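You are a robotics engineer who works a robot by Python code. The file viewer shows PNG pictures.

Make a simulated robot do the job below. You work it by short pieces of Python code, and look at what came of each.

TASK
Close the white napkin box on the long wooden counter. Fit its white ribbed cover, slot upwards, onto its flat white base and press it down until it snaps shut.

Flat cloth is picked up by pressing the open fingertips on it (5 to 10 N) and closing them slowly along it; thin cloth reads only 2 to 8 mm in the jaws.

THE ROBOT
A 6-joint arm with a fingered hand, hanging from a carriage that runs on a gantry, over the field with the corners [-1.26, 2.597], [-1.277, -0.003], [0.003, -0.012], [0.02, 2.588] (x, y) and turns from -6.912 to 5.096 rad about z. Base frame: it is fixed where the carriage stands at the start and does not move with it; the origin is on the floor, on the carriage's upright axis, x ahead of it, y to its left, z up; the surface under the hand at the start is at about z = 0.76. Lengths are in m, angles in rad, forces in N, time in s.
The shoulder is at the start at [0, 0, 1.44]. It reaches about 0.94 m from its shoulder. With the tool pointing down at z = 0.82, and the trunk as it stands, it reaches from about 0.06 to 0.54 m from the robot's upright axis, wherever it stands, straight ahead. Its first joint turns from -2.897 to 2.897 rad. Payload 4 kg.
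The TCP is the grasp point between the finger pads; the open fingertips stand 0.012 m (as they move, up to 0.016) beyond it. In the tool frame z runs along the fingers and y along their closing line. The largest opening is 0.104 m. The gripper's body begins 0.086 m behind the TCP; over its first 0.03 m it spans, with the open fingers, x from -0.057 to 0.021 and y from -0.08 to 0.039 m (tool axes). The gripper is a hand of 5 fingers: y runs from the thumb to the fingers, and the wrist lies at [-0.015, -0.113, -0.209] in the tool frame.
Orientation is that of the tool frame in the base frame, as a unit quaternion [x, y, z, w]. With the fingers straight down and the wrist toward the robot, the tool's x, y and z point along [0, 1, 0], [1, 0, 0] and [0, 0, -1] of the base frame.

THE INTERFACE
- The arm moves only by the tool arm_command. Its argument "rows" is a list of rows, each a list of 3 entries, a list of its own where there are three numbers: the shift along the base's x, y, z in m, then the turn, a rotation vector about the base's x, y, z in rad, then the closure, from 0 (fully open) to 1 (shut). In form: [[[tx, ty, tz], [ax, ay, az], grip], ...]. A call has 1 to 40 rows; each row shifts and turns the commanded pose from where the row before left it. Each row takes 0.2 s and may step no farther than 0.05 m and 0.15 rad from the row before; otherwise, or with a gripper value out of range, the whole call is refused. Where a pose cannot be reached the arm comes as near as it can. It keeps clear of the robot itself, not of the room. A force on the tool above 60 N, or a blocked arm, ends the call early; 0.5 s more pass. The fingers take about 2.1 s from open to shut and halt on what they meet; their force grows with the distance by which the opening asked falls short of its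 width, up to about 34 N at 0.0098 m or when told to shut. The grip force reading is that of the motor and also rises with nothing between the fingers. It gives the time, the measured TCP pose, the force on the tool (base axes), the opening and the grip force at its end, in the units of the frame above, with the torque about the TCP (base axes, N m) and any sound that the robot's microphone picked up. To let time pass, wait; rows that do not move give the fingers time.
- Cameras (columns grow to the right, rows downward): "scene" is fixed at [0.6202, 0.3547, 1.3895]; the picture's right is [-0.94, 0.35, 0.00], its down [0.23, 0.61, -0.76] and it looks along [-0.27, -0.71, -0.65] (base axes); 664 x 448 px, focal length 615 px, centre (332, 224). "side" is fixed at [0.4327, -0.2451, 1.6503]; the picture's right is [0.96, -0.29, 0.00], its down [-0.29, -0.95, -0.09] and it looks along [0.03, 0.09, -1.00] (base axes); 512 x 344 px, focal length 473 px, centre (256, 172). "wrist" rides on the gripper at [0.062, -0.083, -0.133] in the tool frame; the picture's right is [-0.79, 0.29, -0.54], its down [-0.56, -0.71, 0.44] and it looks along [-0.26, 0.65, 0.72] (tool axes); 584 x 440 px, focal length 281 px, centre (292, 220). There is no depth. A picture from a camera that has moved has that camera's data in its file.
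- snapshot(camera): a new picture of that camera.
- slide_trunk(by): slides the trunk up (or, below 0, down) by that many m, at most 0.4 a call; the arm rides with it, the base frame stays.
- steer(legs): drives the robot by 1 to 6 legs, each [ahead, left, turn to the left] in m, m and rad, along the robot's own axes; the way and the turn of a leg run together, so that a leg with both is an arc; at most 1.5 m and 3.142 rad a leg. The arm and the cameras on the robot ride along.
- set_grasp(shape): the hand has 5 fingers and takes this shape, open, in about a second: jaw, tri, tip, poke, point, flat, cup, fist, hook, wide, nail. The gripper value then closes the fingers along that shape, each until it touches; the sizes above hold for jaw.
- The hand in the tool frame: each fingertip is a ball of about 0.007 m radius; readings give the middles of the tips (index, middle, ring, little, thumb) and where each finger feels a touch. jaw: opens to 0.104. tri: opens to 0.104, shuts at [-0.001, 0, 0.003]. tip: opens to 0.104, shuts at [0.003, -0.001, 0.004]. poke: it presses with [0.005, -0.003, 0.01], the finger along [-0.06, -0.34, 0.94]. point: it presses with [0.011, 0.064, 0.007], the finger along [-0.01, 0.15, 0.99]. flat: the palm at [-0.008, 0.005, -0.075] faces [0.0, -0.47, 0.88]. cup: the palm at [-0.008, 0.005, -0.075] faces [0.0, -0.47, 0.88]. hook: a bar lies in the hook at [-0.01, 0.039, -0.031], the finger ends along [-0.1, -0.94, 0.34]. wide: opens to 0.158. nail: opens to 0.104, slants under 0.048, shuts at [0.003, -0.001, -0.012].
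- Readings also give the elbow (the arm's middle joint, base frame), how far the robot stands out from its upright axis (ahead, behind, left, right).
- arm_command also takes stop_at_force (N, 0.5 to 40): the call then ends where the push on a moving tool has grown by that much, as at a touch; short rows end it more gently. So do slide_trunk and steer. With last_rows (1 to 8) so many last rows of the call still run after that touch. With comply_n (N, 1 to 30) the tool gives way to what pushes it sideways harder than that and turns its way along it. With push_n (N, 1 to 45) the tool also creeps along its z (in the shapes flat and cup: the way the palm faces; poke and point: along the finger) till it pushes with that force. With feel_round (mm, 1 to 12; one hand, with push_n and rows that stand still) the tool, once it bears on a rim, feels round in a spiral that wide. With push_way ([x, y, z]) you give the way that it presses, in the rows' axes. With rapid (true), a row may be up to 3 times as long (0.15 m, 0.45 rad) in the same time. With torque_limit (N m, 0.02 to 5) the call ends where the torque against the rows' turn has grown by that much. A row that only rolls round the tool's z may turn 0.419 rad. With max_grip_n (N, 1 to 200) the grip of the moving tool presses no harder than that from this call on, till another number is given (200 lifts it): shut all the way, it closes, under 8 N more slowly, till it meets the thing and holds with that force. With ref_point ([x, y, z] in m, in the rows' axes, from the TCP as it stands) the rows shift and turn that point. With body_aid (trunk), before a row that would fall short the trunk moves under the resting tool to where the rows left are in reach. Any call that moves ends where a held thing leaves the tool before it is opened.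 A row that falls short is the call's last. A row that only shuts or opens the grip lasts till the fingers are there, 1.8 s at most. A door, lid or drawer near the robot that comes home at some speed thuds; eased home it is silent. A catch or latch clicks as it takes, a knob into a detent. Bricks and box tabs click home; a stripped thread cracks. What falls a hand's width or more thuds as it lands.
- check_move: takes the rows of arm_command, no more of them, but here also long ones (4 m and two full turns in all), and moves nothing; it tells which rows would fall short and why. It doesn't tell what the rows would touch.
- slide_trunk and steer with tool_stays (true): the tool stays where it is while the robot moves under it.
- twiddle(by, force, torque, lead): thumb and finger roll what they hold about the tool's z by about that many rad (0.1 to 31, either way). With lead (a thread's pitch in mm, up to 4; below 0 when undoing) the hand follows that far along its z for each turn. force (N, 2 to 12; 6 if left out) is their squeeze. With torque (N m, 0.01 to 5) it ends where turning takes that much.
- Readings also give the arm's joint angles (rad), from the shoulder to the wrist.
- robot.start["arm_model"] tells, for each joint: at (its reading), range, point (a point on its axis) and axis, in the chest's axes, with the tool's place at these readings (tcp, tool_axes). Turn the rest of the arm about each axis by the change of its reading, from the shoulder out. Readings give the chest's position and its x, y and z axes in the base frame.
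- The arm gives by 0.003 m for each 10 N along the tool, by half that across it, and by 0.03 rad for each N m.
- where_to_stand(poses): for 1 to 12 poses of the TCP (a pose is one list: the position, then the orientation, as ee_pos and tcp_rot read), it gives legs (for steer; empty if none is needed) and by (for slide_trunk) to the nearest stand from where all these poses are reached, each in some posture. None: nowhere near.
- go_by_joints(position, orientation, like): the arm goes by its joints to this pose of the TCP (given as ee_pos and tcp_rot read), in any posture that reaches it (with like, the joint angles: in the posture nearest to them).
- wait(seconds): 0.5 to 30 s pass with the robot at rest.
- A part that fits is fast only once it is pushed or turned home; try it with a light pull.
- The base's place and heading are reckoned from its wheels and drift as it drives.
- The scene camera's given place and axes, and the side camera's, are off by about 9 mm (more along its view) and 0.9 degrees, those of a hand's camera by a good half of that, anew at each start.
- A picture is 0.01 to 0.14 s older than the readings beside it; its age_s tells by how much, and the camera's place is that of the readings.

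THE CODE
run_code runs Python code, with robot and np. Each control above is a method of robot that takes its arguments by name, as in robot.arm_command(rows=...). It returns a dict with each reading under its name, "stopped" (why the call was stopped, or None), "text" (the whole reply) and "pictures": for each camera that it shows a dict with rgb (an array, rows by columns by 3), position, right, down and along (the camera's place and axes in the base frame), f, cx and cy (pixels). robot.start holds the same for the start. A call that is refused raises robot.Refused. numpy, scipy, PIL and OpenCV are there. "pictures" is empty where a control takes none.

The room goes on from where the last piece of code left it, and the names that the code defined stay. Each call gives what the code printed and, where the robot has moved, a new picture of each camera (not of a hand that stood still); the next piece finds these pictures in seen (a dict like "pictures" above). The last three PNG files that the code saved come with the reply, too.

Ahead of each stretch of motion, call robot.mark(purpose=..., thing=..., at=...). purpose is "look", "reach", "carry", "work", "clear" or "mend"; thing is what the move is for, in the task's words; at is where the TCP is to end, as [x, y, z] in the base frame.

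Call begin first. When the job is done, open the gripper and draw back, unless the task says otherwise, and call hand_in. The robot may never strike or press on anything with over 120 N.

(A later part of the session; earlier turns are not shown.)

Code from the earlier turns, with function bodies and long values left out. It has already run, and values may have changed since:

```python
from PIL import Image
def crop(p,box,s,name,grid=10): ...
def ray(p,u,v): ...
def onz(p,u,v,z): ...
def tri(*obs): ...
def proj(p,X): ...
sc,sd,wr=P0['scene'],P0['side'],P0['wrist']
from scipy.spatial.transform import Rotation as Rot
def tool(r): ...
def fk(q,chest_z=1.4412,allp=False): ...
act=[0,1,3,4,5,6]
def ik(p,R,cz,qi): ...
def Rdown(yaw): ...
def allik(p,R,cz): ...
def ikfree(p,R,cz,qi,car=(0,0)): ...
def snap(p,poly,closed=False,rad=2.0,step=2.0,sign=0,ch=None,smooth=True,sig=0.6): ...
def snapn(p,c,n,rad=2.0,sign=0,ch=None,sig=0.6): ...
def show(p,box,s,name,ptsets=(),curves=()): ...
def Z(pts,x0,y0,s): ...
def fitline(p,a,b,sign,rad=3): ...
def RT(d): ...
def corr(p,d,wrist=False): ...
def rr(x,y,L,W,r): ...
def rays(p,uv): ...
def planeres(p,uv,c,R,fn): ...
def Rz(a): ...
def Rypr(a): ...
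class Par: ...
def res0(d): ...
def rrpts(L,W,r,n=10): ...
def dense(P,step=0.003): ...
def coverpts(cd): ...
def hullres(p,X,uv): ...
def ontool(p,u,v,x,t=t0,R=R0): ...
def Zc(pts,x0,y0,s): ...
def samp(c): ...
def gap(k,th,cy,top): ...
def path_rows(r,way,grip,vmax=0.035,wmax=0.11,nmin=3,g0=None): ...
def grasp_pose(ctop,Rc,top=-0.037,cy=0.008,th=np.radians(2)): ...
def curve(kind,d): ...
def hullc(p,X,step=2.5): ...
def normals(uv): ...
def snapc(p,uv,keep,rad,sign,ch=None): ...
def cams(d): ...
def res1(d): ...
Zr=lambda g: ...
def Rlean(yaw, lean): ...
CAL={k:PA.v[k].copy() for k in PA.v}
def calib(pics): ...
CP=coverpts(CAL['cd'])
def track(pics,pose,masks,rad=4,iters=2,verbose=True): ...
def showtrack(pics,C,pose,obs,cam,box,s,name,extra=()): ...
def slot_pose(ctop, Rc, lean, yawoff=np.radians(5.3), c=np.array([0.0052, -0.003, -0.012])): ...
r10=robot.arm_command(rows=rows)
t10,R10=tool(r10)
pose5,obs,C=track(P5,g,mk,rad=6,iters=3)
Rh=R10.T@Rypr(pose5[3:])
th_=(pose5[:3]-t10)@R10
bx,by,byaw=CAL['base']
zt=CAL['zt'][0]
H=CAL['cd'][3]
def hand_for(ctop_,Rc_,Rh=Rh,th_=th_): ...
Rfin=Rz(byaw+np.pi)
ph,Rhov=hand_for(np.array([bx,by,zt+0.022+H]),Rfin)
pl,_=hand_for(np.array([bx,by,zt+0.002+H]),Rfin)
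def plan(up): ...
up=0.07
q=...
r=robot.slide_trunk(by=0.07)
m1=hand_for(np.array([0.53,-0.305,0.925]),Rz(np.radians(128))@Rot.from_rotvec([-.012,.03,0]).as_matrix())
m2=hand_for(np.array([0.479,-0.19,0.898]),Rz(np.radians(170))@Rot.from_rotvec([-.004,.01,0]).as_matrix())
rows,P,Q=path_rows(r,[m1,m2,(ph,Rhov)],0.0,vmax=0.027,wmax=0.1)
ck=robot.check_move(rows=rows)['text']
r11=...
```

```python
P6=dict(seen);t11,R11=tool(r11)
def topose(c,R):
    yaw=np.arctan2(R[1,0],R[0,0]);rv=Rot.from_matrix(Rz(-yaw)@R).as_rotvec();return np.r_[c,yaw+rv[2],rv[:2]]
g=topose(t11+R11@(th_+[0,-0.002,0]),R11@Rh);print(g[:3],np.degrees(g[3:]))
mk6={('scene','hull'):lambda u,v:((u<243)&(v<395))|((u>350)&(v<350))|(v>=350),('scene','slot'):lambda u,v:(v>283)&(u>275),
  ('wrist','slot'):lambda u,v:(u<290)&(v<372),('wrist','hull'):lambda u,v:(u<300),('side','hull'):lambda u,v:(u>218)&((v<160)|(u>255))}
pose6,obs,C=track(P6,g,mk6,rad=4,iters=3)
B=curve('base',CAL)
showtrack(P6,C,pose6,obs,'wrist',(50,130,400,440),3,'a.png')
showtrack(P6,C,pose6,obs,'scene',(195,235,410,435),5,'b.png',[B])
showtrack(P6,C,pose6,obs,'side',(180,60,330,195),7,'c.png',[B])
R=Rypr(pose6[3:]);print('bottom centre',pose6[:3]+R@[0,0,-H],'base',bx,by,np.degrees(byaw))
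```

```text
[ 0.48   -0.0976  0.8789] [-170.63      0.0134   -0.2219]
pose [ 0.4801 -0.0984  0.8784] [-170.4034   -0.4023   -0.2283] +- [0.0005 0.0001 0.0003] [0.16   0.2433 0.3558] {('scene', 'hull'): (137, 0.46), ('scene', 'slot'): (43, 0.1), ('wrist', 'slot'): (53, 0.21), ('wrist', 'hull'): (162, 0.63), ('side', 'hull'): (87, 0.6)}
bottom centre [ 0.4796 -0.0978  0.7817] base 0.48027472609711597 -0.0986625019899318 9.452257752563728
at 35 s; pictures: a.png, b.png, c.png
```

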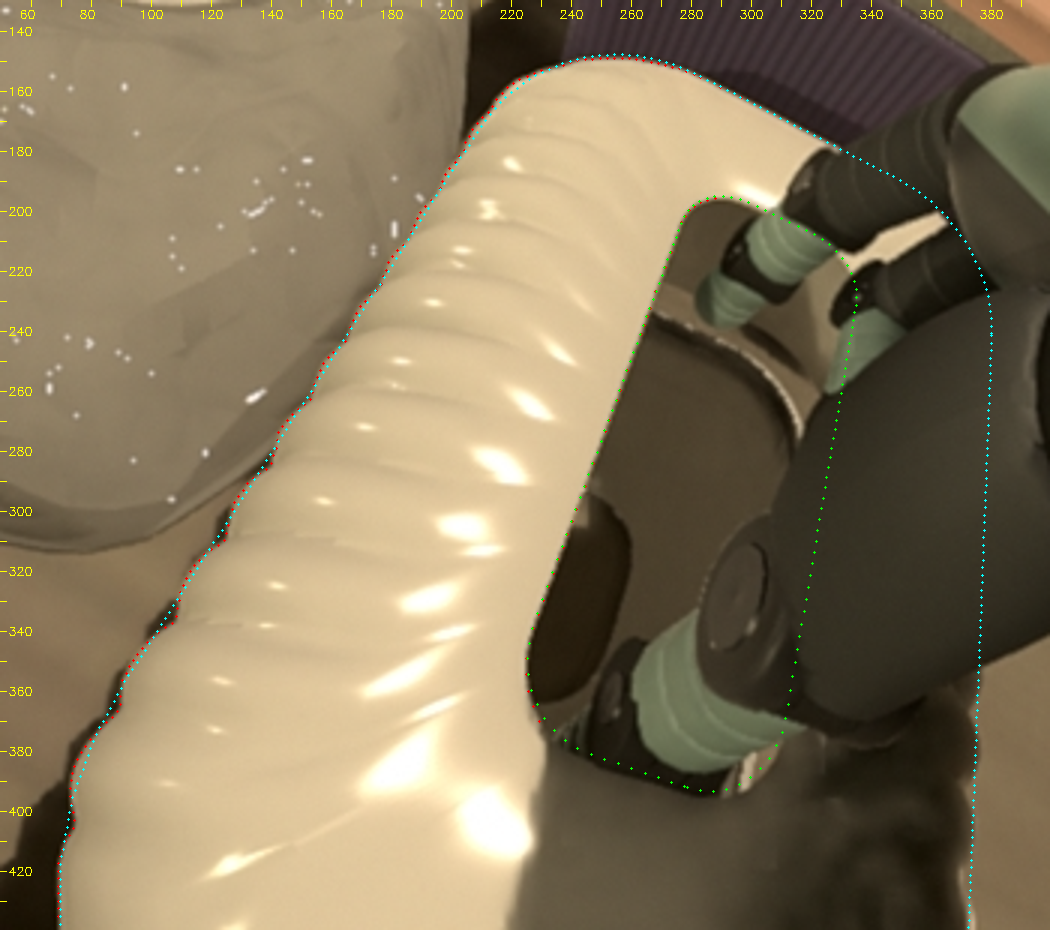

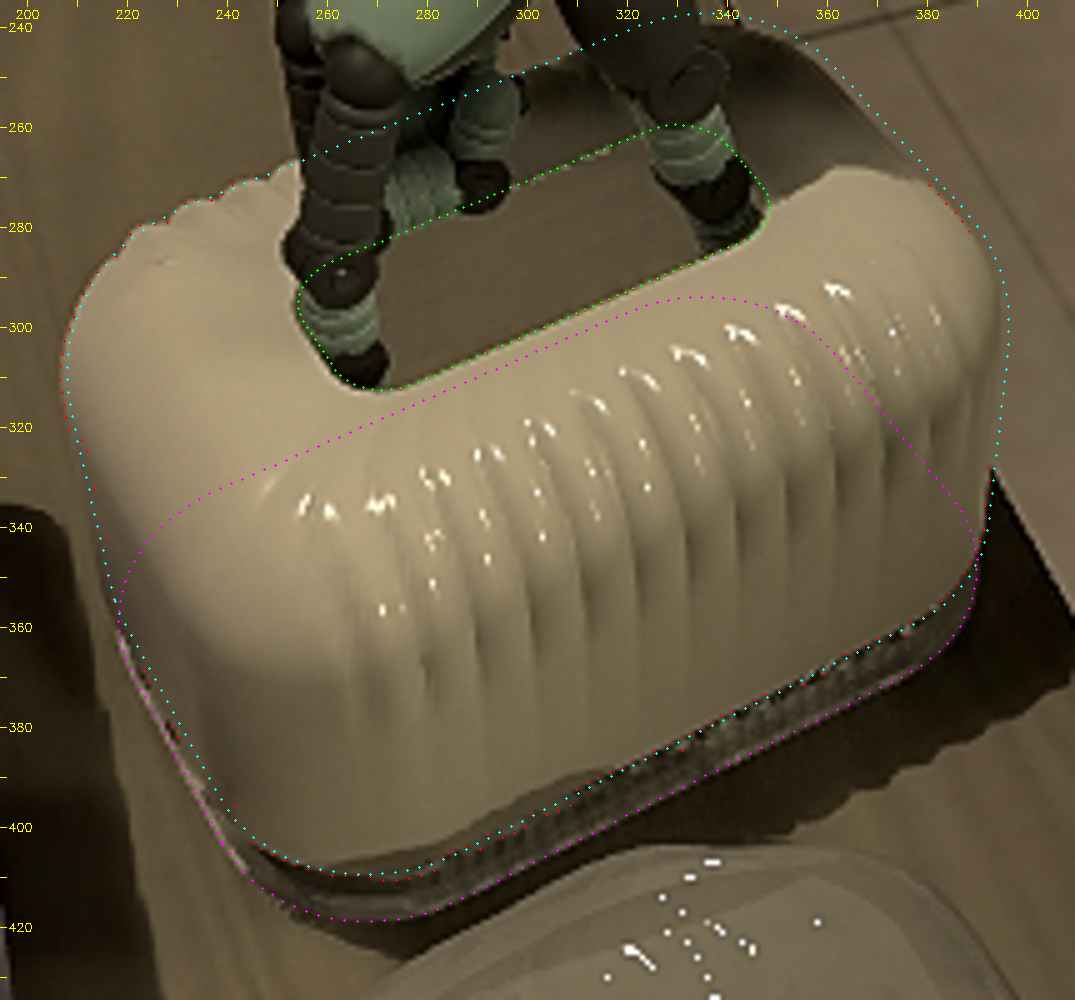

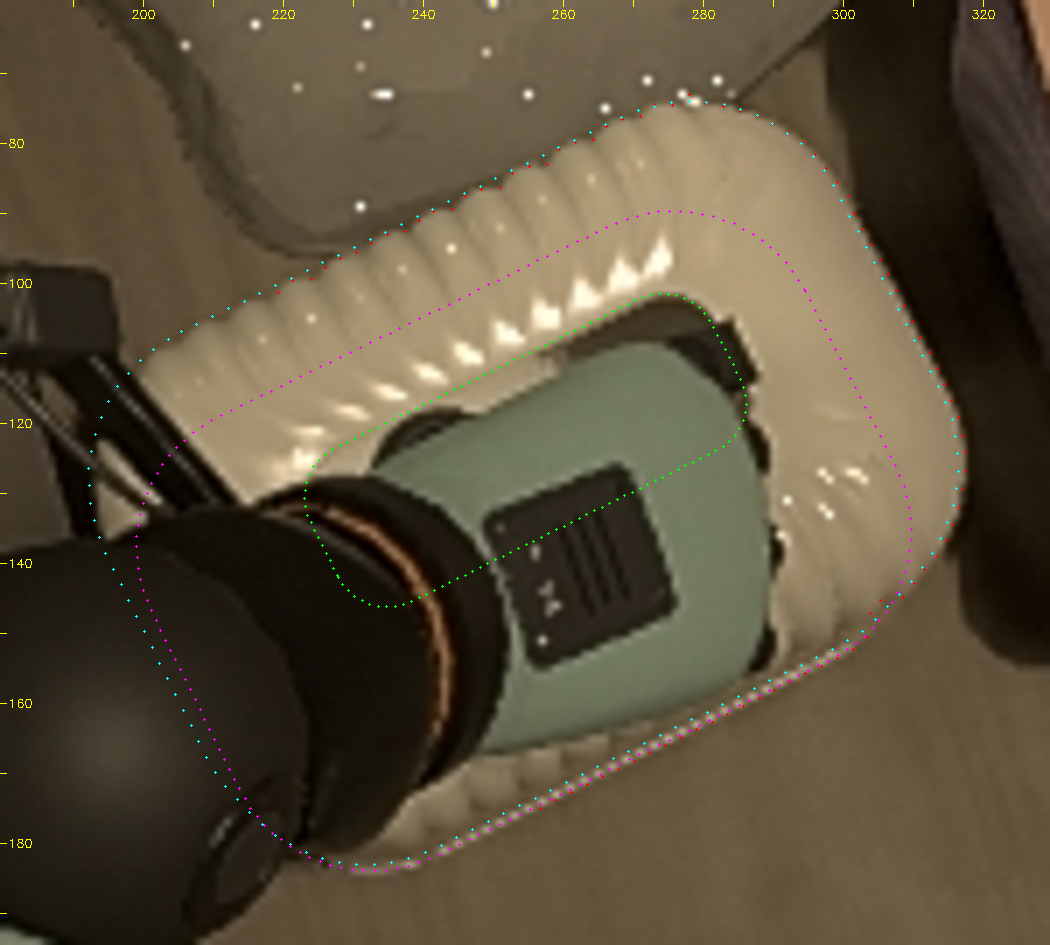

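```python
mk6[('side','hull')]=lambda u,v:(u>200)&(v<140)&((u>280)|(v<110))
mk6[('side','slot')]=lambda u,v:(u>262)&(u<281)&(v<112)
mk6[('scene','hull')]=lambda u,v:((u<250)&(v<330))|((u>380)&(v<350))|((v>=350)&(u>245))
pose6,obs,C=track(P6,pose6,mk6,rad=2.5,iters=2)
R=Rypr(pose6[3:]);print('bottom centre',pose6[:3]+R@[0,0,-H],'base',bx,by,np.degrees(byaw))
p=dict(P6['scene']);p['rgb']=(255*(P6['scene']['rgb']/255.)**0.6).astype(np.uint8)
crop(p,(205,320,405,430),6,'a.png')
HB=dense(rrpts(*CAL['hole'],CAL['hole'][1]/2),.002);HB=np.c_[HB,np.zeros(len(HB))]@Rz(byaw).T+[bx,by,zt+.0013]
p=dict(P6['wrist']);p['rgb']=(255*(P6['wrist']['rgb']/255.)**0.6).astype(np.uint8)
RIM=dense(rrpts(CAL['cd'][0],CAL['cd'][1],CAL['cd'][2]),.002);RIM=np.c_[RIM,np.full(len(RIM),-H)]
show(p,(210,190,350,400),5,'b.png',[],[proj(C['wrist'],HB),proj(C['wrist'],B),proj(C['wrist'],RIM@R.T+pose6[:3])])
```

```text
pose [ 0.4801 -0.0985  0.8782] [-170.3871   -0.6533   -0.1714] +- [0.0005 0.0001 0.0003] [0.1507 0.2679 0.3521] {('scene', 'hull'): (112, 0.6), ('scene', 'slot'): (43, 0.1), ('wrist', 'slot'): (53, 0.1), ('wrist', 'hull'): (162, 0.64), ('side', 'hull'): (68, 0.55), ('side', 'slot'): (18, 0.6)}
bottom centre [ 0.4796 -0.0974  0.7815] base 0.48027472609711597 -0.0986625019899318 9.452257752563728
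at 35 s; pictures: a.png, b.png
```

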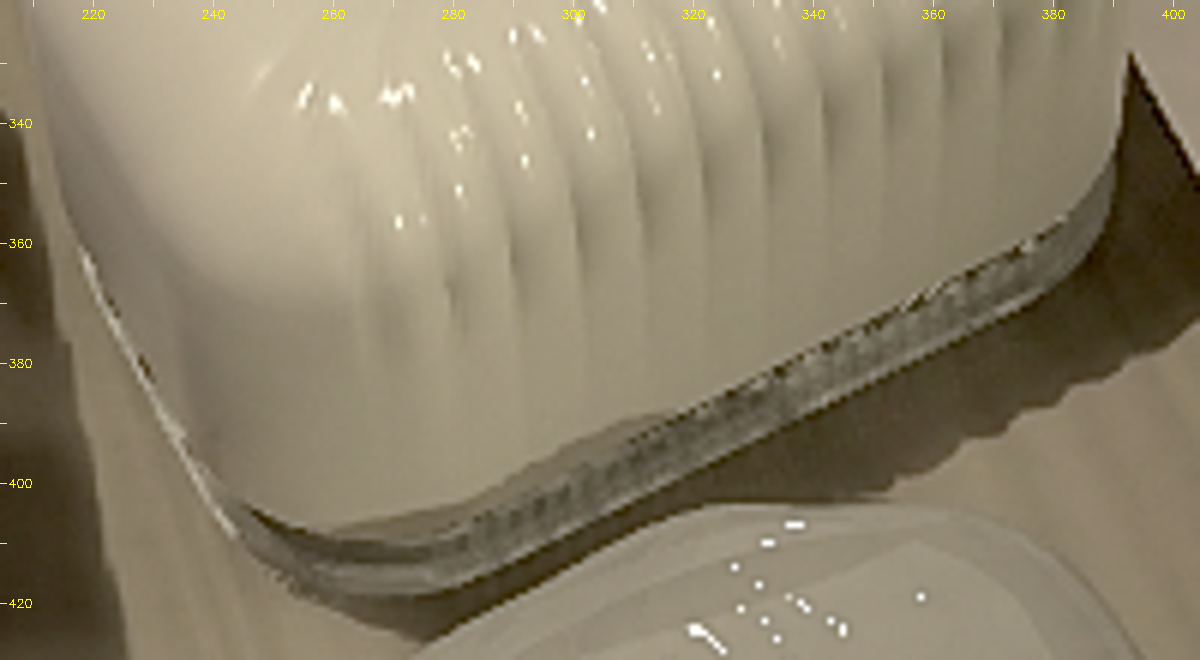

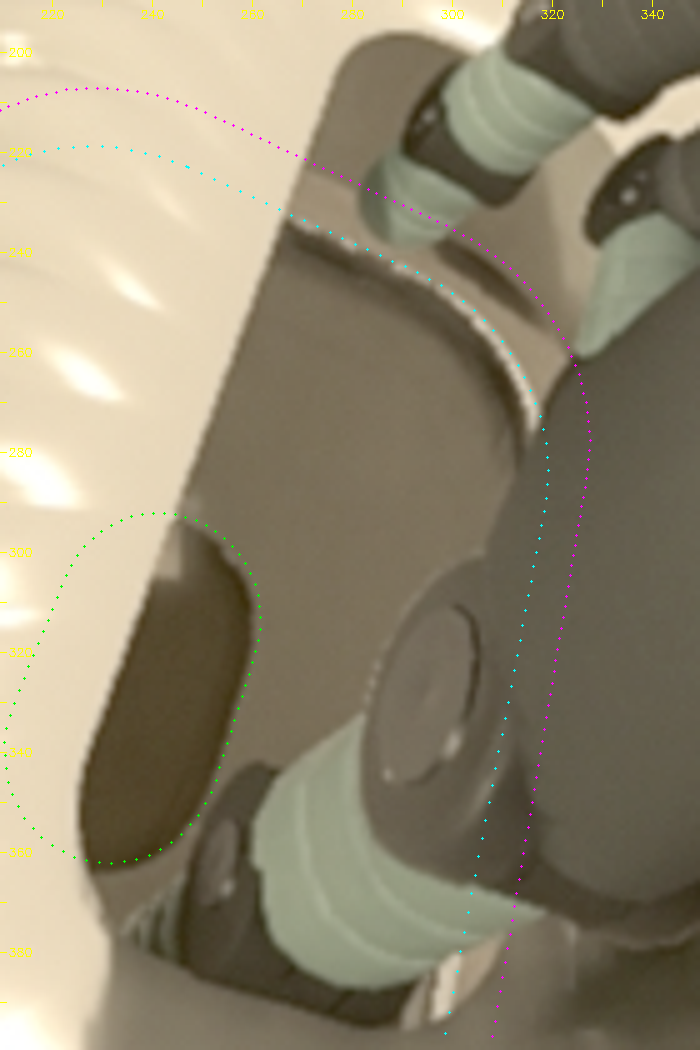

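```python
robot.mark(purpose='carry',thing='white ribbed cover',at=[0.4825,-0.104,0.841])
rows=[[[0.0002,-0.0004,-0.004],[0,0,0],0.0]]*2+[[[0,0,-0.003],[0,0,0],0.0]]+[[[0,0,-0.002],[0,0,0],0.0]]*6
r12=robot.arm_command(rows=rows,stop_at_force=5);print(r12['text']);last=r12
```

```text
time_s: 37.8
ee_pos: [0.4827, -0.1059, 0.8422]
tcp_rot: [0.672, 0.736, 0.052, -0.069]
ft_force: [0.2, 0.0, 0.3]
moment: [-0.02, 0.11, 0.02]
grip_width: 0.089
gripper_force: 0.0
shape: tip
fingertips: [[0.0094, 0.0425, 0.0047], [-0.0092, -0.0031, -0.0476], [-0.0261, -0.0062, -0.0555], [-0.0417, -0.0089, -0.062], [0.0012, -0.0534, 0.0035]]
touch: [[0.0118, 0.0509, -0.0168], [-0.0106, 0.0329, -0.0225], -, -, [0.0018, -0.0537, -0.0172]]
joint angles: [0.593, 0.258, 0.0, 1.538, -1.21, -1.031, 0.642]
elbow: [0.1106, -0.0755, 1.0243]
joints allow a turn about the tool's z of: [0.349, -0.349]
trunk travel left (down, up): [-0.328, 0.27]
robot x, y, heading: [-0.0001, 0.0037, -0.003]
stands out: [0.54, 0.098, 0.098, 0.27]
chest position: [0.0001, -0.0007, 1.378]
chest axes: [[1.0, 0.0, -0.0001], [0.0, 1.0, 0.0], [0.0001, 0.0, 1.0]]
heard: snap
stopped in row 9: the force on the tool changed by as much as was asked; the commanded pose now lies on the row's line, as far along as the tool got
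at 38 s; pictures: scene, wrist, side
```

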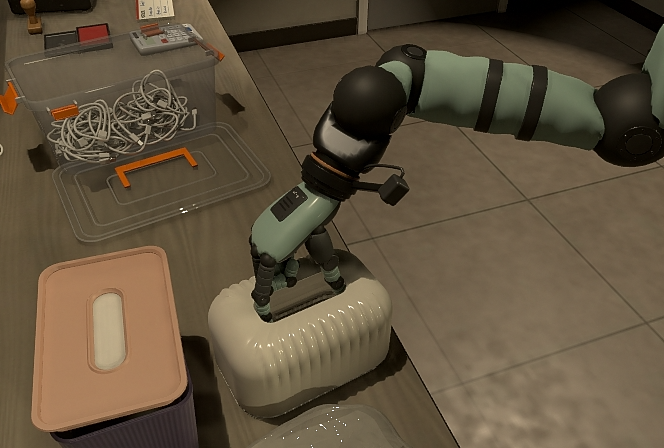

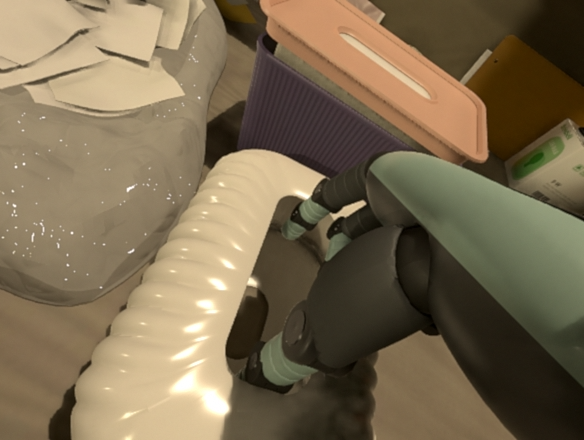

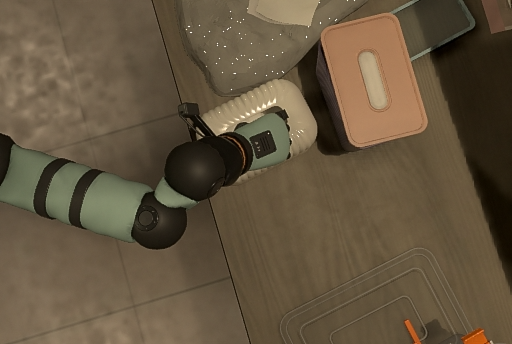

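```python
P7=dict(seen);t12,R12=tool(r12)
g=pose6.copy();g[:3]+=[0.0003,-0.001,-0.0185]
mk7=dict(mk6);mk7[('scene','slot')]=lambda u,v:(v>292)&(u>278)
mk7[('scene','hull')]=lambda u,v:((u<250)&(v<340))|((u>380)&(v<350))
pose7,obs,C=track(P7,g,mk7,rad=3,iters=3)
R=Rypr(pose7[3:]);print('bottom centre',pose7[:3]+R@[0,0,-H],'base',bx,by,np.degrees(byaw))
def gam(p,g=0.6):
    p=dict(p);p['rgb']=(255*(p['rgb']/255.)**g).astype(np.uint8);return p
crop(gam(P7['scene']),(205,320,405,430),6,'a.png')
showtrack(P7,C,pose7,obs,'scene',(195,235,410,435),5,'b.png',[B])
show(gam(P7['wrist']),(210,190,350,400),5,'c.png',[],[proj(C['wrist'],HB),proj(C['wrist'],B)])
```

```text
pose [ 0.4803 -0.1019  0.8592] [-170.5702   -0.9014    0.3813] +- [0.0004 0.0001 0.0004] [0.143  0.3278 0.3066] {('scene', 'hull'): (49, 0.82), ('scene', 'slot'): (42, 0.1), ('wrist', 'slot'): (52, 0.16), ('wrist', 'hull'): (161, 0.55), ('side', 'hull'): (61, 0.36), ('side', 'slot'): (17, 0.47)}
bottom centre [ 0.4807 -0.1003  0.7625] base 0.48027472609711597 -0.0986625019899318 9.452257752563728
at 38 s; pictures: a.png, b.png, c.png
```

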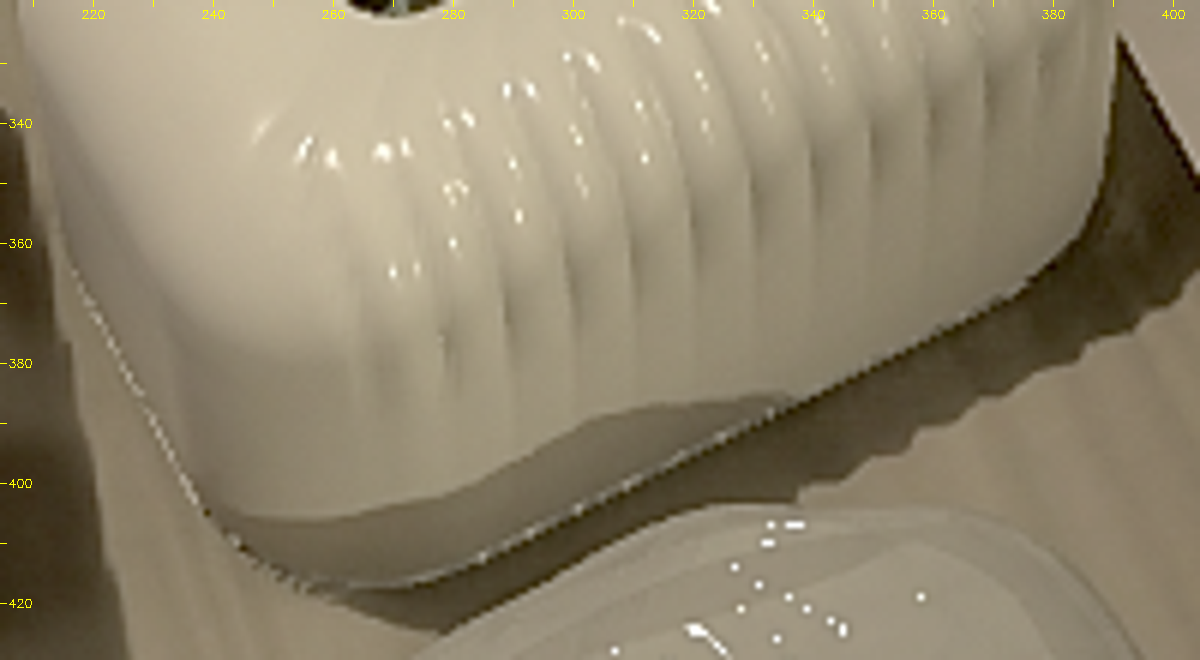

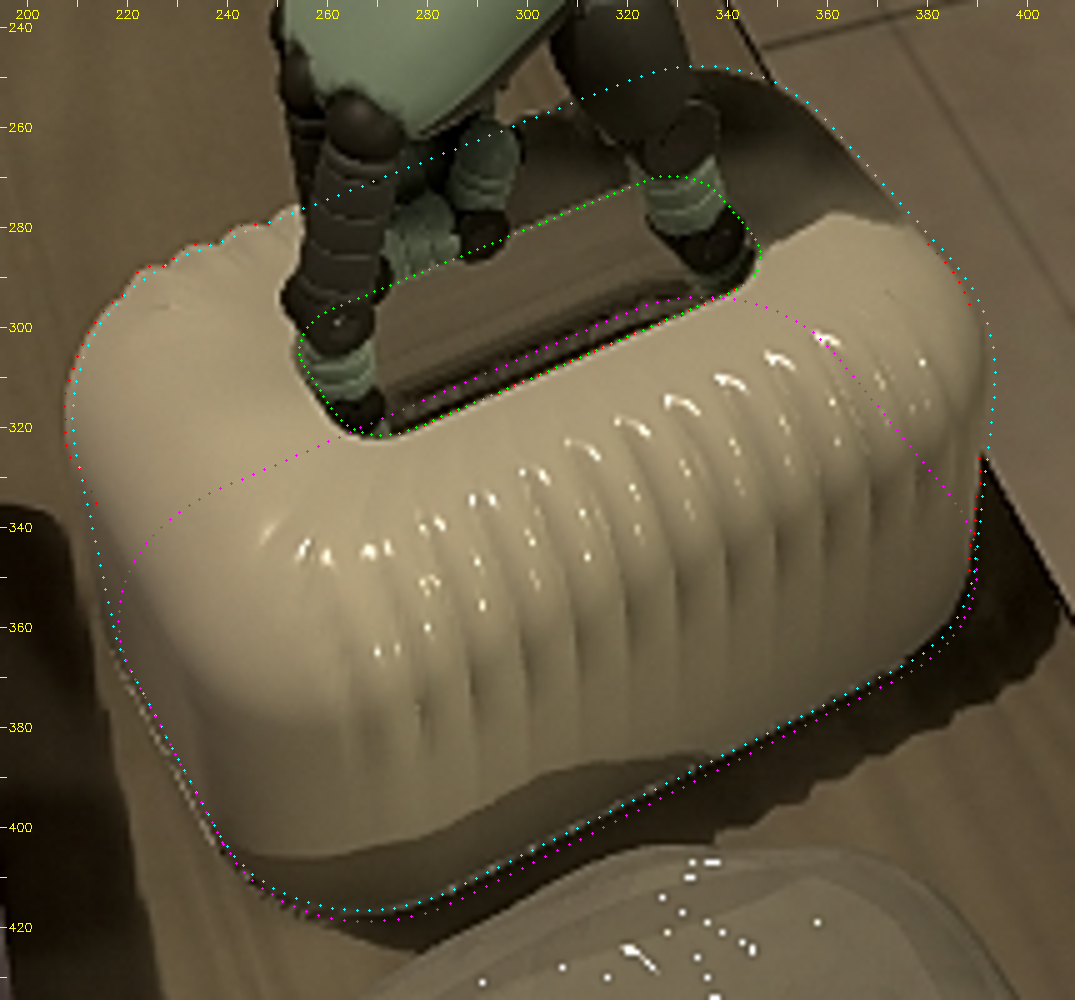

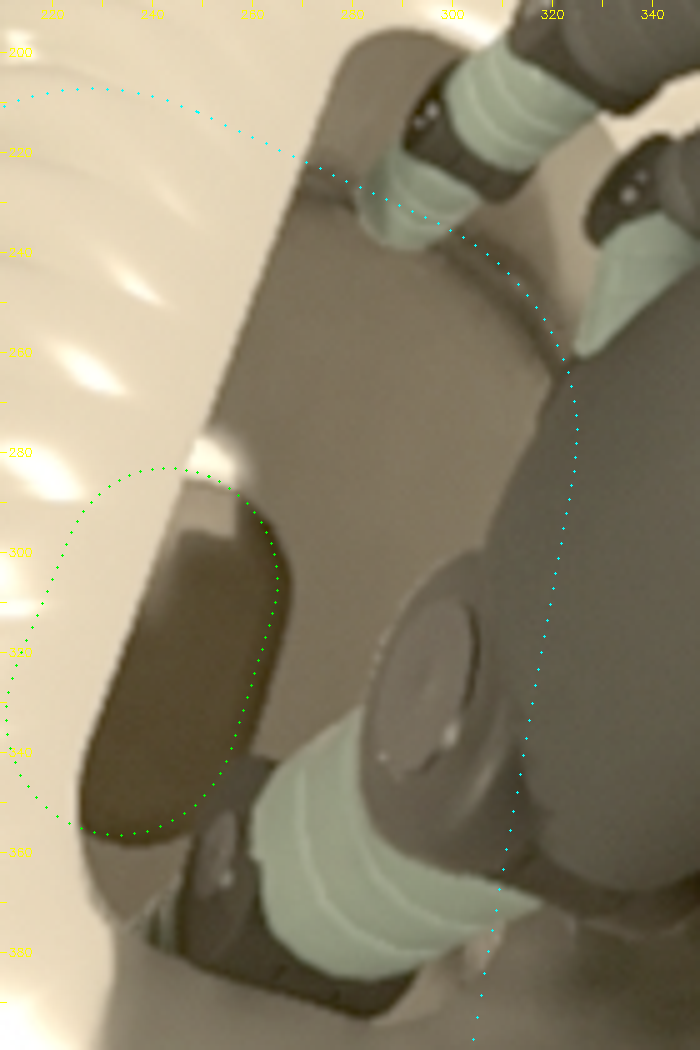

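```python
robot.mark(purpose='work',thing='white ribbed cover',at=[0.4827,-0.1059,0.854])
rows=[[[0,0,z],[0,0,0],0.0] for z in (0.002,0.004,0.004,0.002)]+[Zr(0.0)]*3
r13=robot.arm_command(rows=rows);print(r13['text']);last=r13
ps=robot.snapshot(camera='scene')['pictures']['scene'];crop(gam(ps),(205,320,405,430),6,'a.png')
pw=robot.snapshot(camera='wrist')['pictures']['wrist'];crop(gam(pw),(210,190,350,400),5,'c.png')
```

```text
time_s: 39.5
ee_pos: [0.4817, -0.1056, 0.854]
tcp_rot: [0.672, 0.736, 0.052, -0.07]
ft_force: [0.2, -1.0, -2.3]
mean force: [-0.17, 0.32, -1.57]
moment: [-0.02, 0.01, -0.04]
grip_width: 0.0923
gripper_force: 0.0
shape: tip
fingertips: [[0.0103, 0.0454, 0.0064], [-0.0099, -0.0048, -0.0482], [-0.0261, -0.0062, -0.0555], [-0.0417, -0.0089, -0.062], [0.0004, -0.0529, 0.0044]]
touch: [[0.0104, 0.0518, -0.0164], -, -, -, [0.0018, -0.0531, -0.018]]
joint angles: [0.599, 0.274, 0.0, 1.56, -1.279, -1.044, 0.717]
elbow: [0.116, -0.0772, 1.0259]
joints allow a turn about the tool's z of: [0.349, -0.175]
trunk travel left (down, up): [-0.328, 0.27]
robot x, y, heading: [-0.0001, 0.0037, -0.003]
stands out: [0.539, 0.099, 0.099, 0.275]
chest position: [0.0001, -0.0007, 1.3781]
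chest axes: [[1.0, 0.0, -0.0001], [0.0, 1.0, 0.0], [0.0001, 0.0, 1.0]]
at 40 s; pictures: scene, wrist, side, a.png, c.png
```

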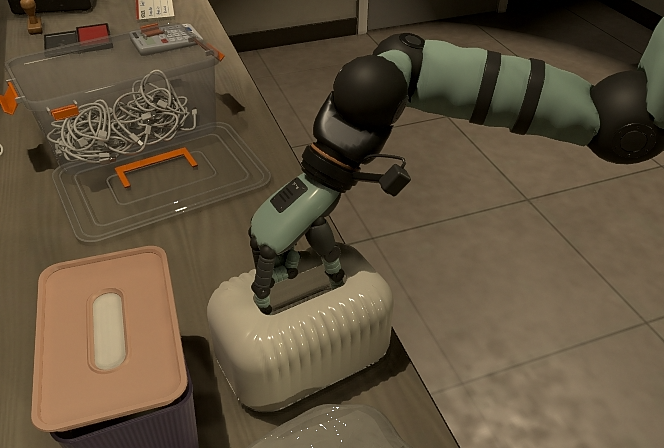

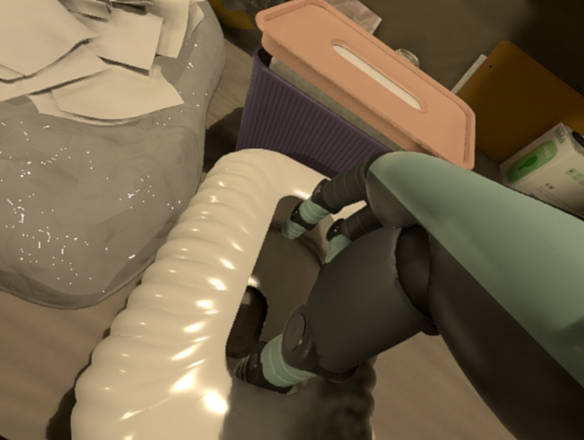

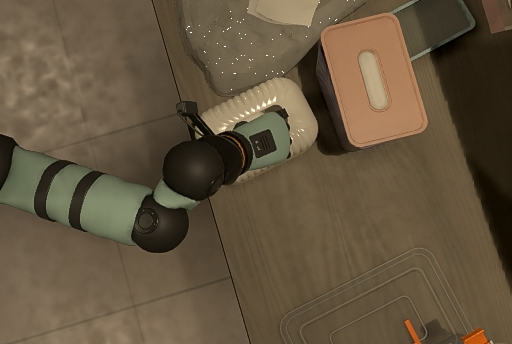

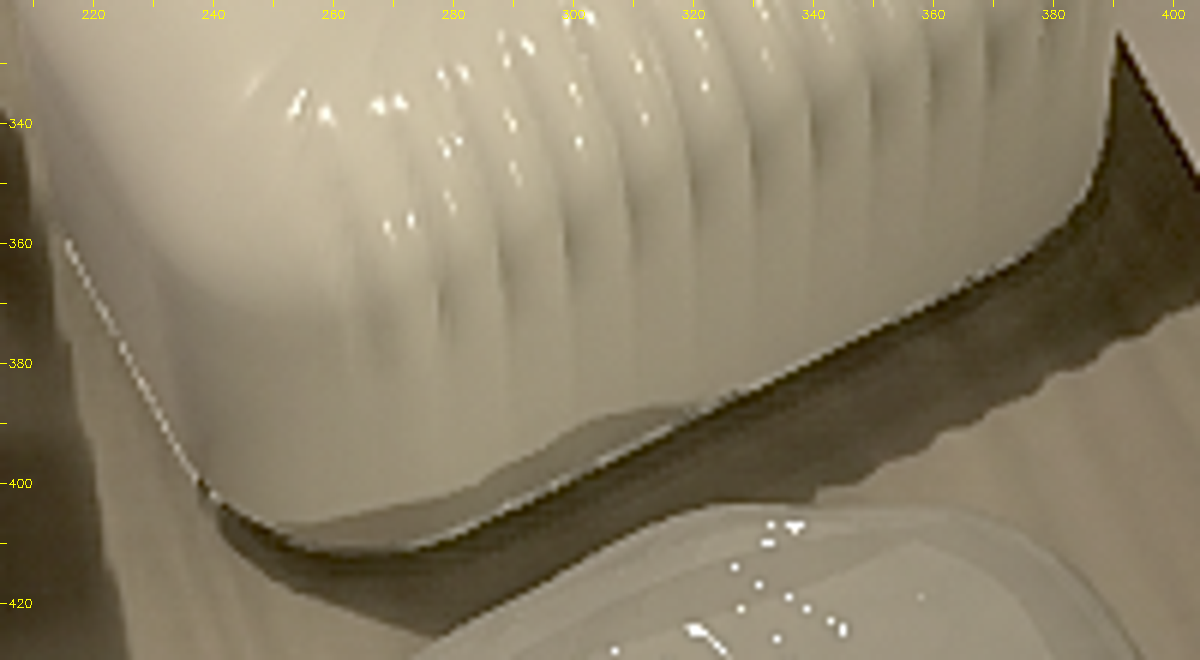

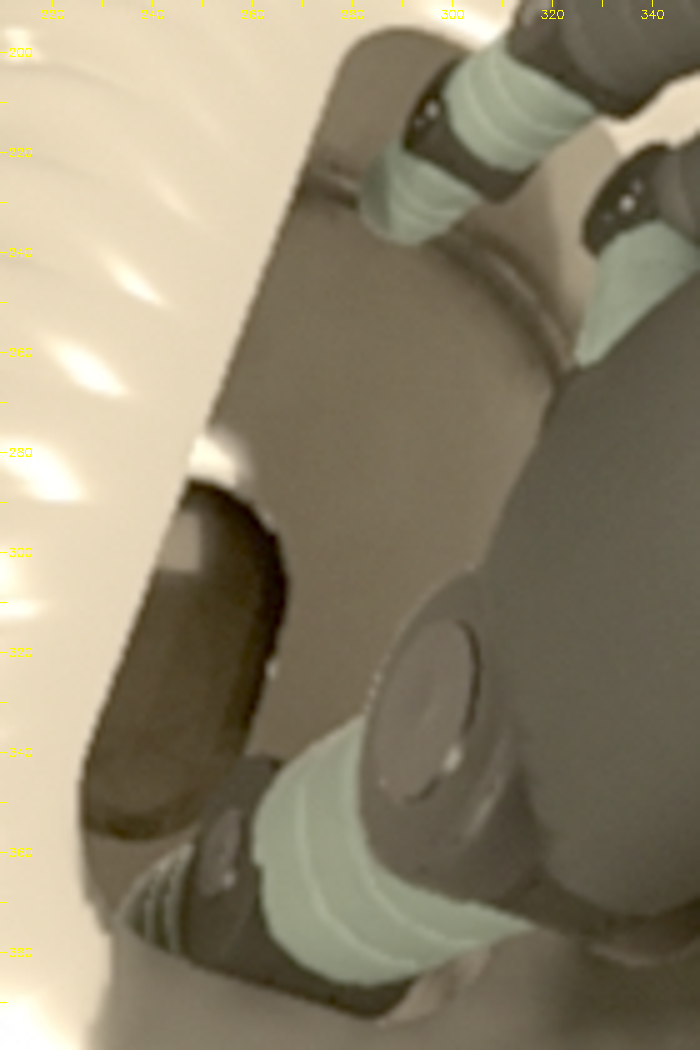

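```python
robot.mark(purpose='carry',thing='white napkin box',at=[0.4822,-0.1056,0.841])
rows=[[[0,0,z],[0,0,0],0.0] for z in (-0.003,-0.004,-0.003,-0.002,-0.002,-0.002)]
r14=robot.arm_command(rows=rows,stop_at_force=6);print(r14['text']);last=r14
```

```text
time_s: 42.2
ee_pos: [0.4822, -0.1056, 0.8419]
tcp_rot: [0.672, 0.736, 0.052, -0.07]
ft_force: [-1.2, -0.3, 1.4]
moment: [0.0, 0.1, 0.02]
grip_width: 0.0911
gripper_force: 0.1
shape: tip
fingertips: [[0.0089, 0.0433, 0.0058], [-0.0099, -0.0048, -0.0482], [-0.0261, -0.0062, -0.0555], [-0.0417, -0.0089, -0.062], [0.0016, -0.0523, 0.0029]]
touch: [[0.0108, 0.0513, -0.0161], [-0.0104, 0.0323, -0.0222], -, -, [0.0023, -0.0544, -0.0171]]
joint angles: [0.595, 0.258, 0.0, 1.538, -1.211, -1.031, 0.642]
elbow: [0.1101, -0.0732, 1.0213]
joints allow a turn about the tool's z of: [0.349, -0.349]
trunk travel left (down, up): [-0.328, 0.27]
robot x, y, heading: [-0.0001, 0.0037, -0.003]
stands out: [0.539, 0.098, 0.098, 0.27]
chest position: [0.0002, -0.0007, 1.378]
chest axes: [[1.0, 0.0, 0.0], [0.0, 1.0, 0.0], [0.0, 0.0, 1.0]]
stopped in row 6: the force on the tool changed by as much as was asked; the commanded pose now lies on the row's line, as far along as the tool got
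at 42 s; pictures: scene, wrist, side
```

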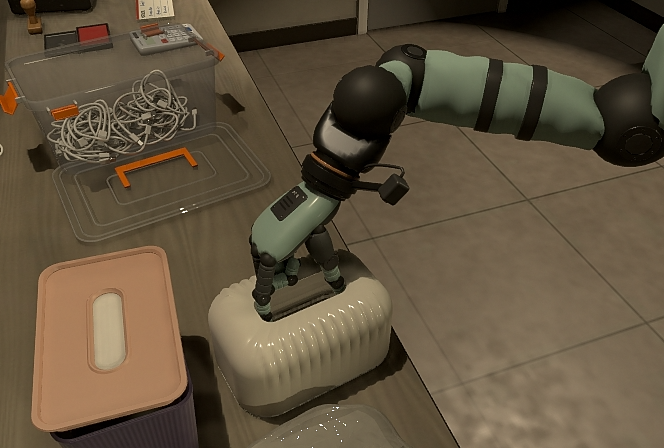

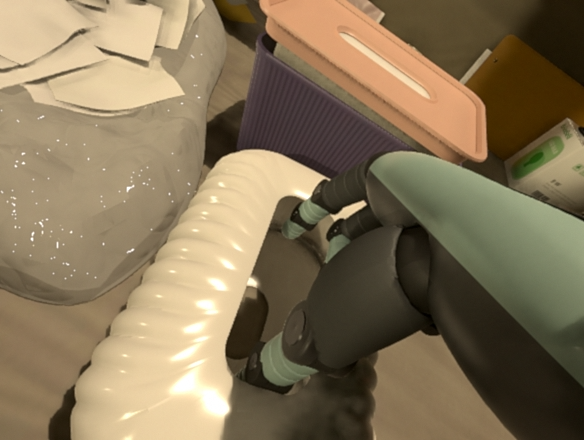

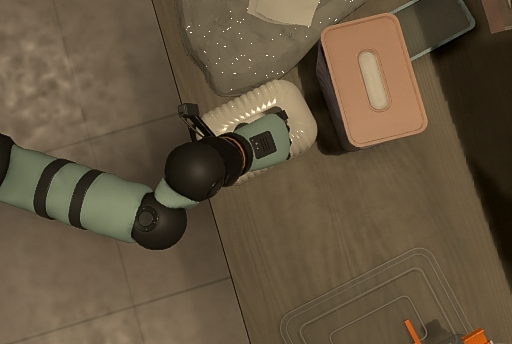

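```python
robot.mark(purpose='clear',thing='white napkin box',at=[0.47,-0.17,0.965])
r=robot.arm_command(rows=[Zr(0.58)]);print(r['grip_width'],r['fingertips'],r.get('touch'),r['stopped'])
tc=r.get('touch')
if r['grip_width']<0.052:
    r=robot.slide_trunk(by=0.09);print(r['ee_pos'],r['ft_force'],r.get('touch'),r['stopped'])
    t,R=tool(r)
    rows,P,Q=path_rows(r,[(np.array([0.47,-0.17,0.965]),Rdown(np.radians(-5)))],0.0,g0=0.58,vmax=0.025,wmax=0.08)
    ck=robot.check_move(rows=rows)['text'];print(ck)
    if ck.startswith('every row'):
        r15=robot.arm_command(rows=rows);print(r15['text']);last=r15
```

```text
0.0631 [[0.0085, 0.0353, 0.0047], [-0.01, -0.0028, -0.0477], [-0.0261, -0.0062, -0.0555], [-0.0417, -0.0089, -0.062], [0.0002, -0.0401, 0.0031]] [None, None, None, None, [-0.0003, -0.0552, -0.0182]] None
at 43 s; pictures: scene, wrist, side
```

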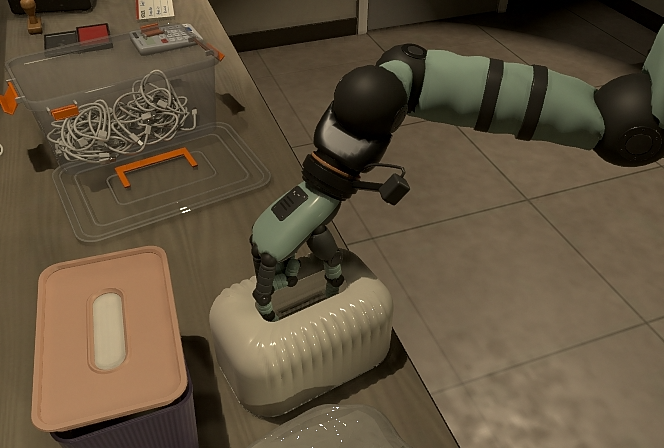

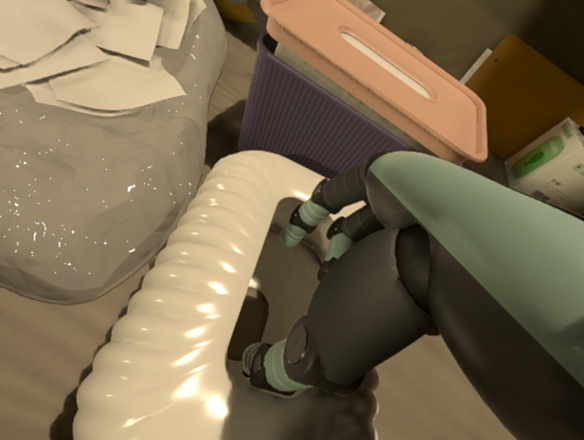

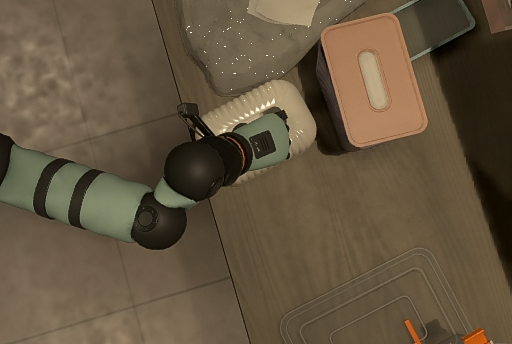

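```python
rows=[[[0.0007,0,0.001],[0,0,0],0.58],[[0.0007,0,0.002],[0,0,0],0.58],[[0,0,0.004],[0,0,0],0.58],[[0,0,0.007],[0,0,0],0.58]]
r=robot.arm_command(rows=rows);print(r['ee_pos'],r['grip_width'],r['ft_force'],r.get('touch'),r['stopped']);last=r
tc=r.get('touch')
if not tc or not any(tc):
    r=robot.slide_trunk(by=0.08);print(r['ee_pos'],r['ft_force'],r.get('touch'),r['stopped'])
    rows,P,Q=path_rows(r,[(np.array([0.47,-0.17,0.965]),Rdown(np.radians(-5)))],0.0,g0=0.58,vmax=0.025,wmax=0.08)
    ck=robot.check_move(rows=rows)['text'];print(ck)
    if ck.startswith('every row'):
        r15=robot.arm_command(rows=rows);print(r15['text']);last=r15
```

```text
[0.4858, -0.1059, 0.8567] 0.0432 [0.3, 0.0, -0.6] None None
[0.4836, -0.1057, 0.935] [0.1, 0.4, -0.6] None None
every row is in reach
fingertips at the last pose, as now bent (base frame): [[0.499, -0.165, 0.962], [0.466, -0.18, 1.013], [0.461, -0.195, 1.021], [0.457, -0.211, 1.028], [0.441, -0.168, 0.963]]
time_s: 48.6
ee_pos: [0.4717, -0.1707, 0.9671]
tcp_rot: [0.738, 0.675, 0.002, 0.001]
ft_force: [0.1, -0.2, 0.4]
moment: [-0.01, 0.02, -0.01]
grip_width: 0.0885
gripper_force: 0.0
shape: tip
fingertips: [[0.0105, 0.0496, 0.0036], [-0.0103, -0.0041, -0.0462], [-0.0261, -0.0062, -0.0555], [-0.0417, -0.0089, -0.062], [-0.0003, -0.0529, 0.0031]]
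joint angles: [0.634, 0.22, 0.0, 1.759, -1.105, -1.211, 0.628]
elbow: [0.0948, -0.0712, 1.0999]
joints allow a turn about the tool's z of: [0.0, -0.175]
trunk travel left (down, up): [-0.408, 0.19]
robot x, y, heading: [-0.0001, 0.0037, -0.003]
stands out: [0.532, 0.099, 0.099, 0.272]
chest position: [0.0012, 0.0002, 1.458]
chest axes: [[1.0, 0.0, 0.0], [0.0, 1.0, 0.0], [0.0, 0.0, 1.0]]
at 49 s; pictures: scene, wrist, side
```

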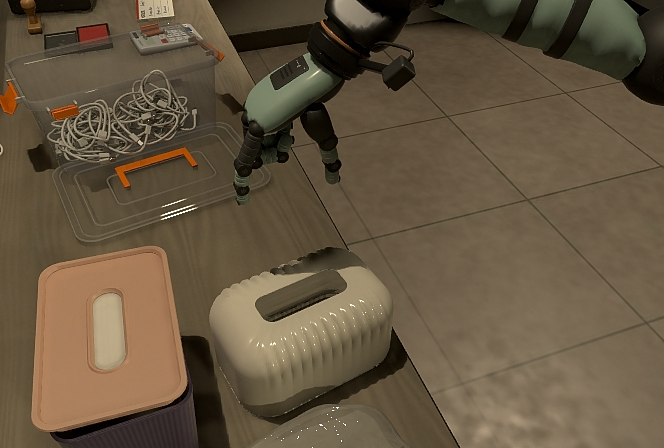

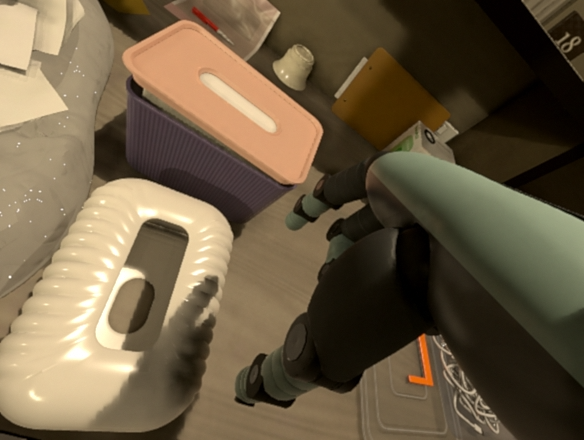

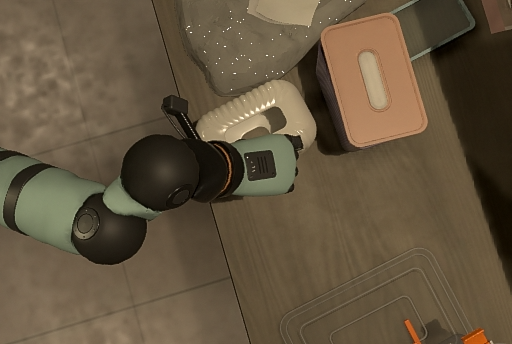

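```python
P8=dict(seen)
mk8={('scene','hull'):lambda u,v:((u<250)&(v<340))|((u>380)&(v<350))|((v>=365)&(u>335)),('scene','slot'):lambda u,v:u>0,
  ('wrist','slot'):lambda u,v:(v<260),('wrist','hull'):lambda u,v:(v<300)|(u<60),('side','hull'):lambda u,v:(u>200)&(v<125),('side','slot'):lambda u,v:(v<125)}
pose8,obs,C=track(P8,pose7,mk8,rad=3,iters=3)
print('bottom centre',pose8[:3]+Rypr(pose8[3:])@[0,0,-H])
crop(gam(P8['scene']),(195,235,410,435),5,'a.png')
Image.fromarray(np.clip(np.abs(P8['scene']['rgb'].astype(int)-sc['rgb'])*4,0,255).astype(np.uint8)).save('b.png')
```

```text
pose [ 0.4797 -0.1025  0.8594] [-169.6378   -0.3493    0.3538] +- [0.0002 0.0002 0.0002] [0.2066 0.2625 0.2633] {('scene', 'hull'): (68, 0.33), ('scene', 'slot'): (136, 0.18), ('wrist', 'slot'): (52, 0.16), ('wrist', 'hull'): (185, 0.4), ('side', 'hull'): (61, 0.2), ('side', 'slot'): (40, 0.37)}
bottom centre [ 0.4802 -0.1018  0.7627]
at 49 s; pictures: a.png, b.png
```

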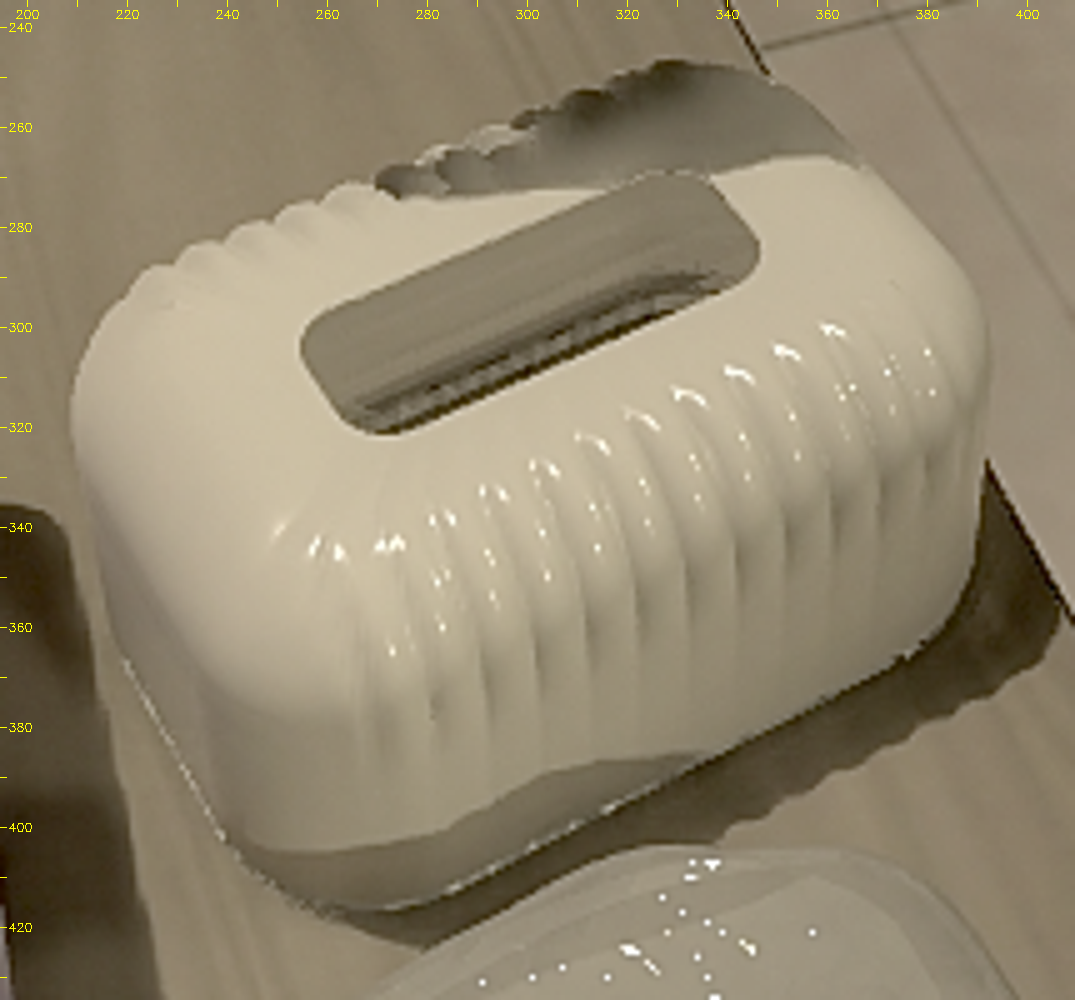

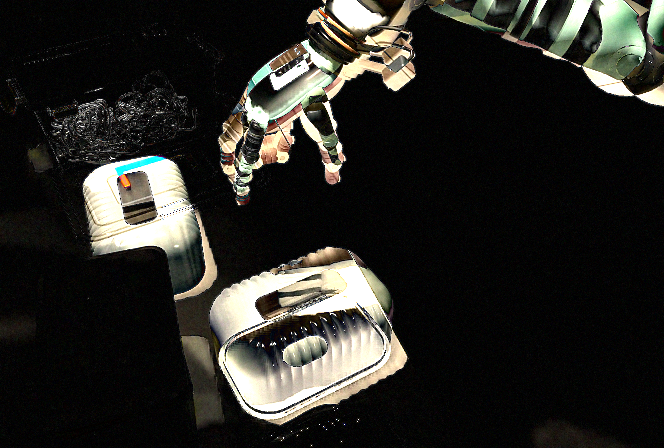

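Request:
hand_in()

```text
Handed in.
```

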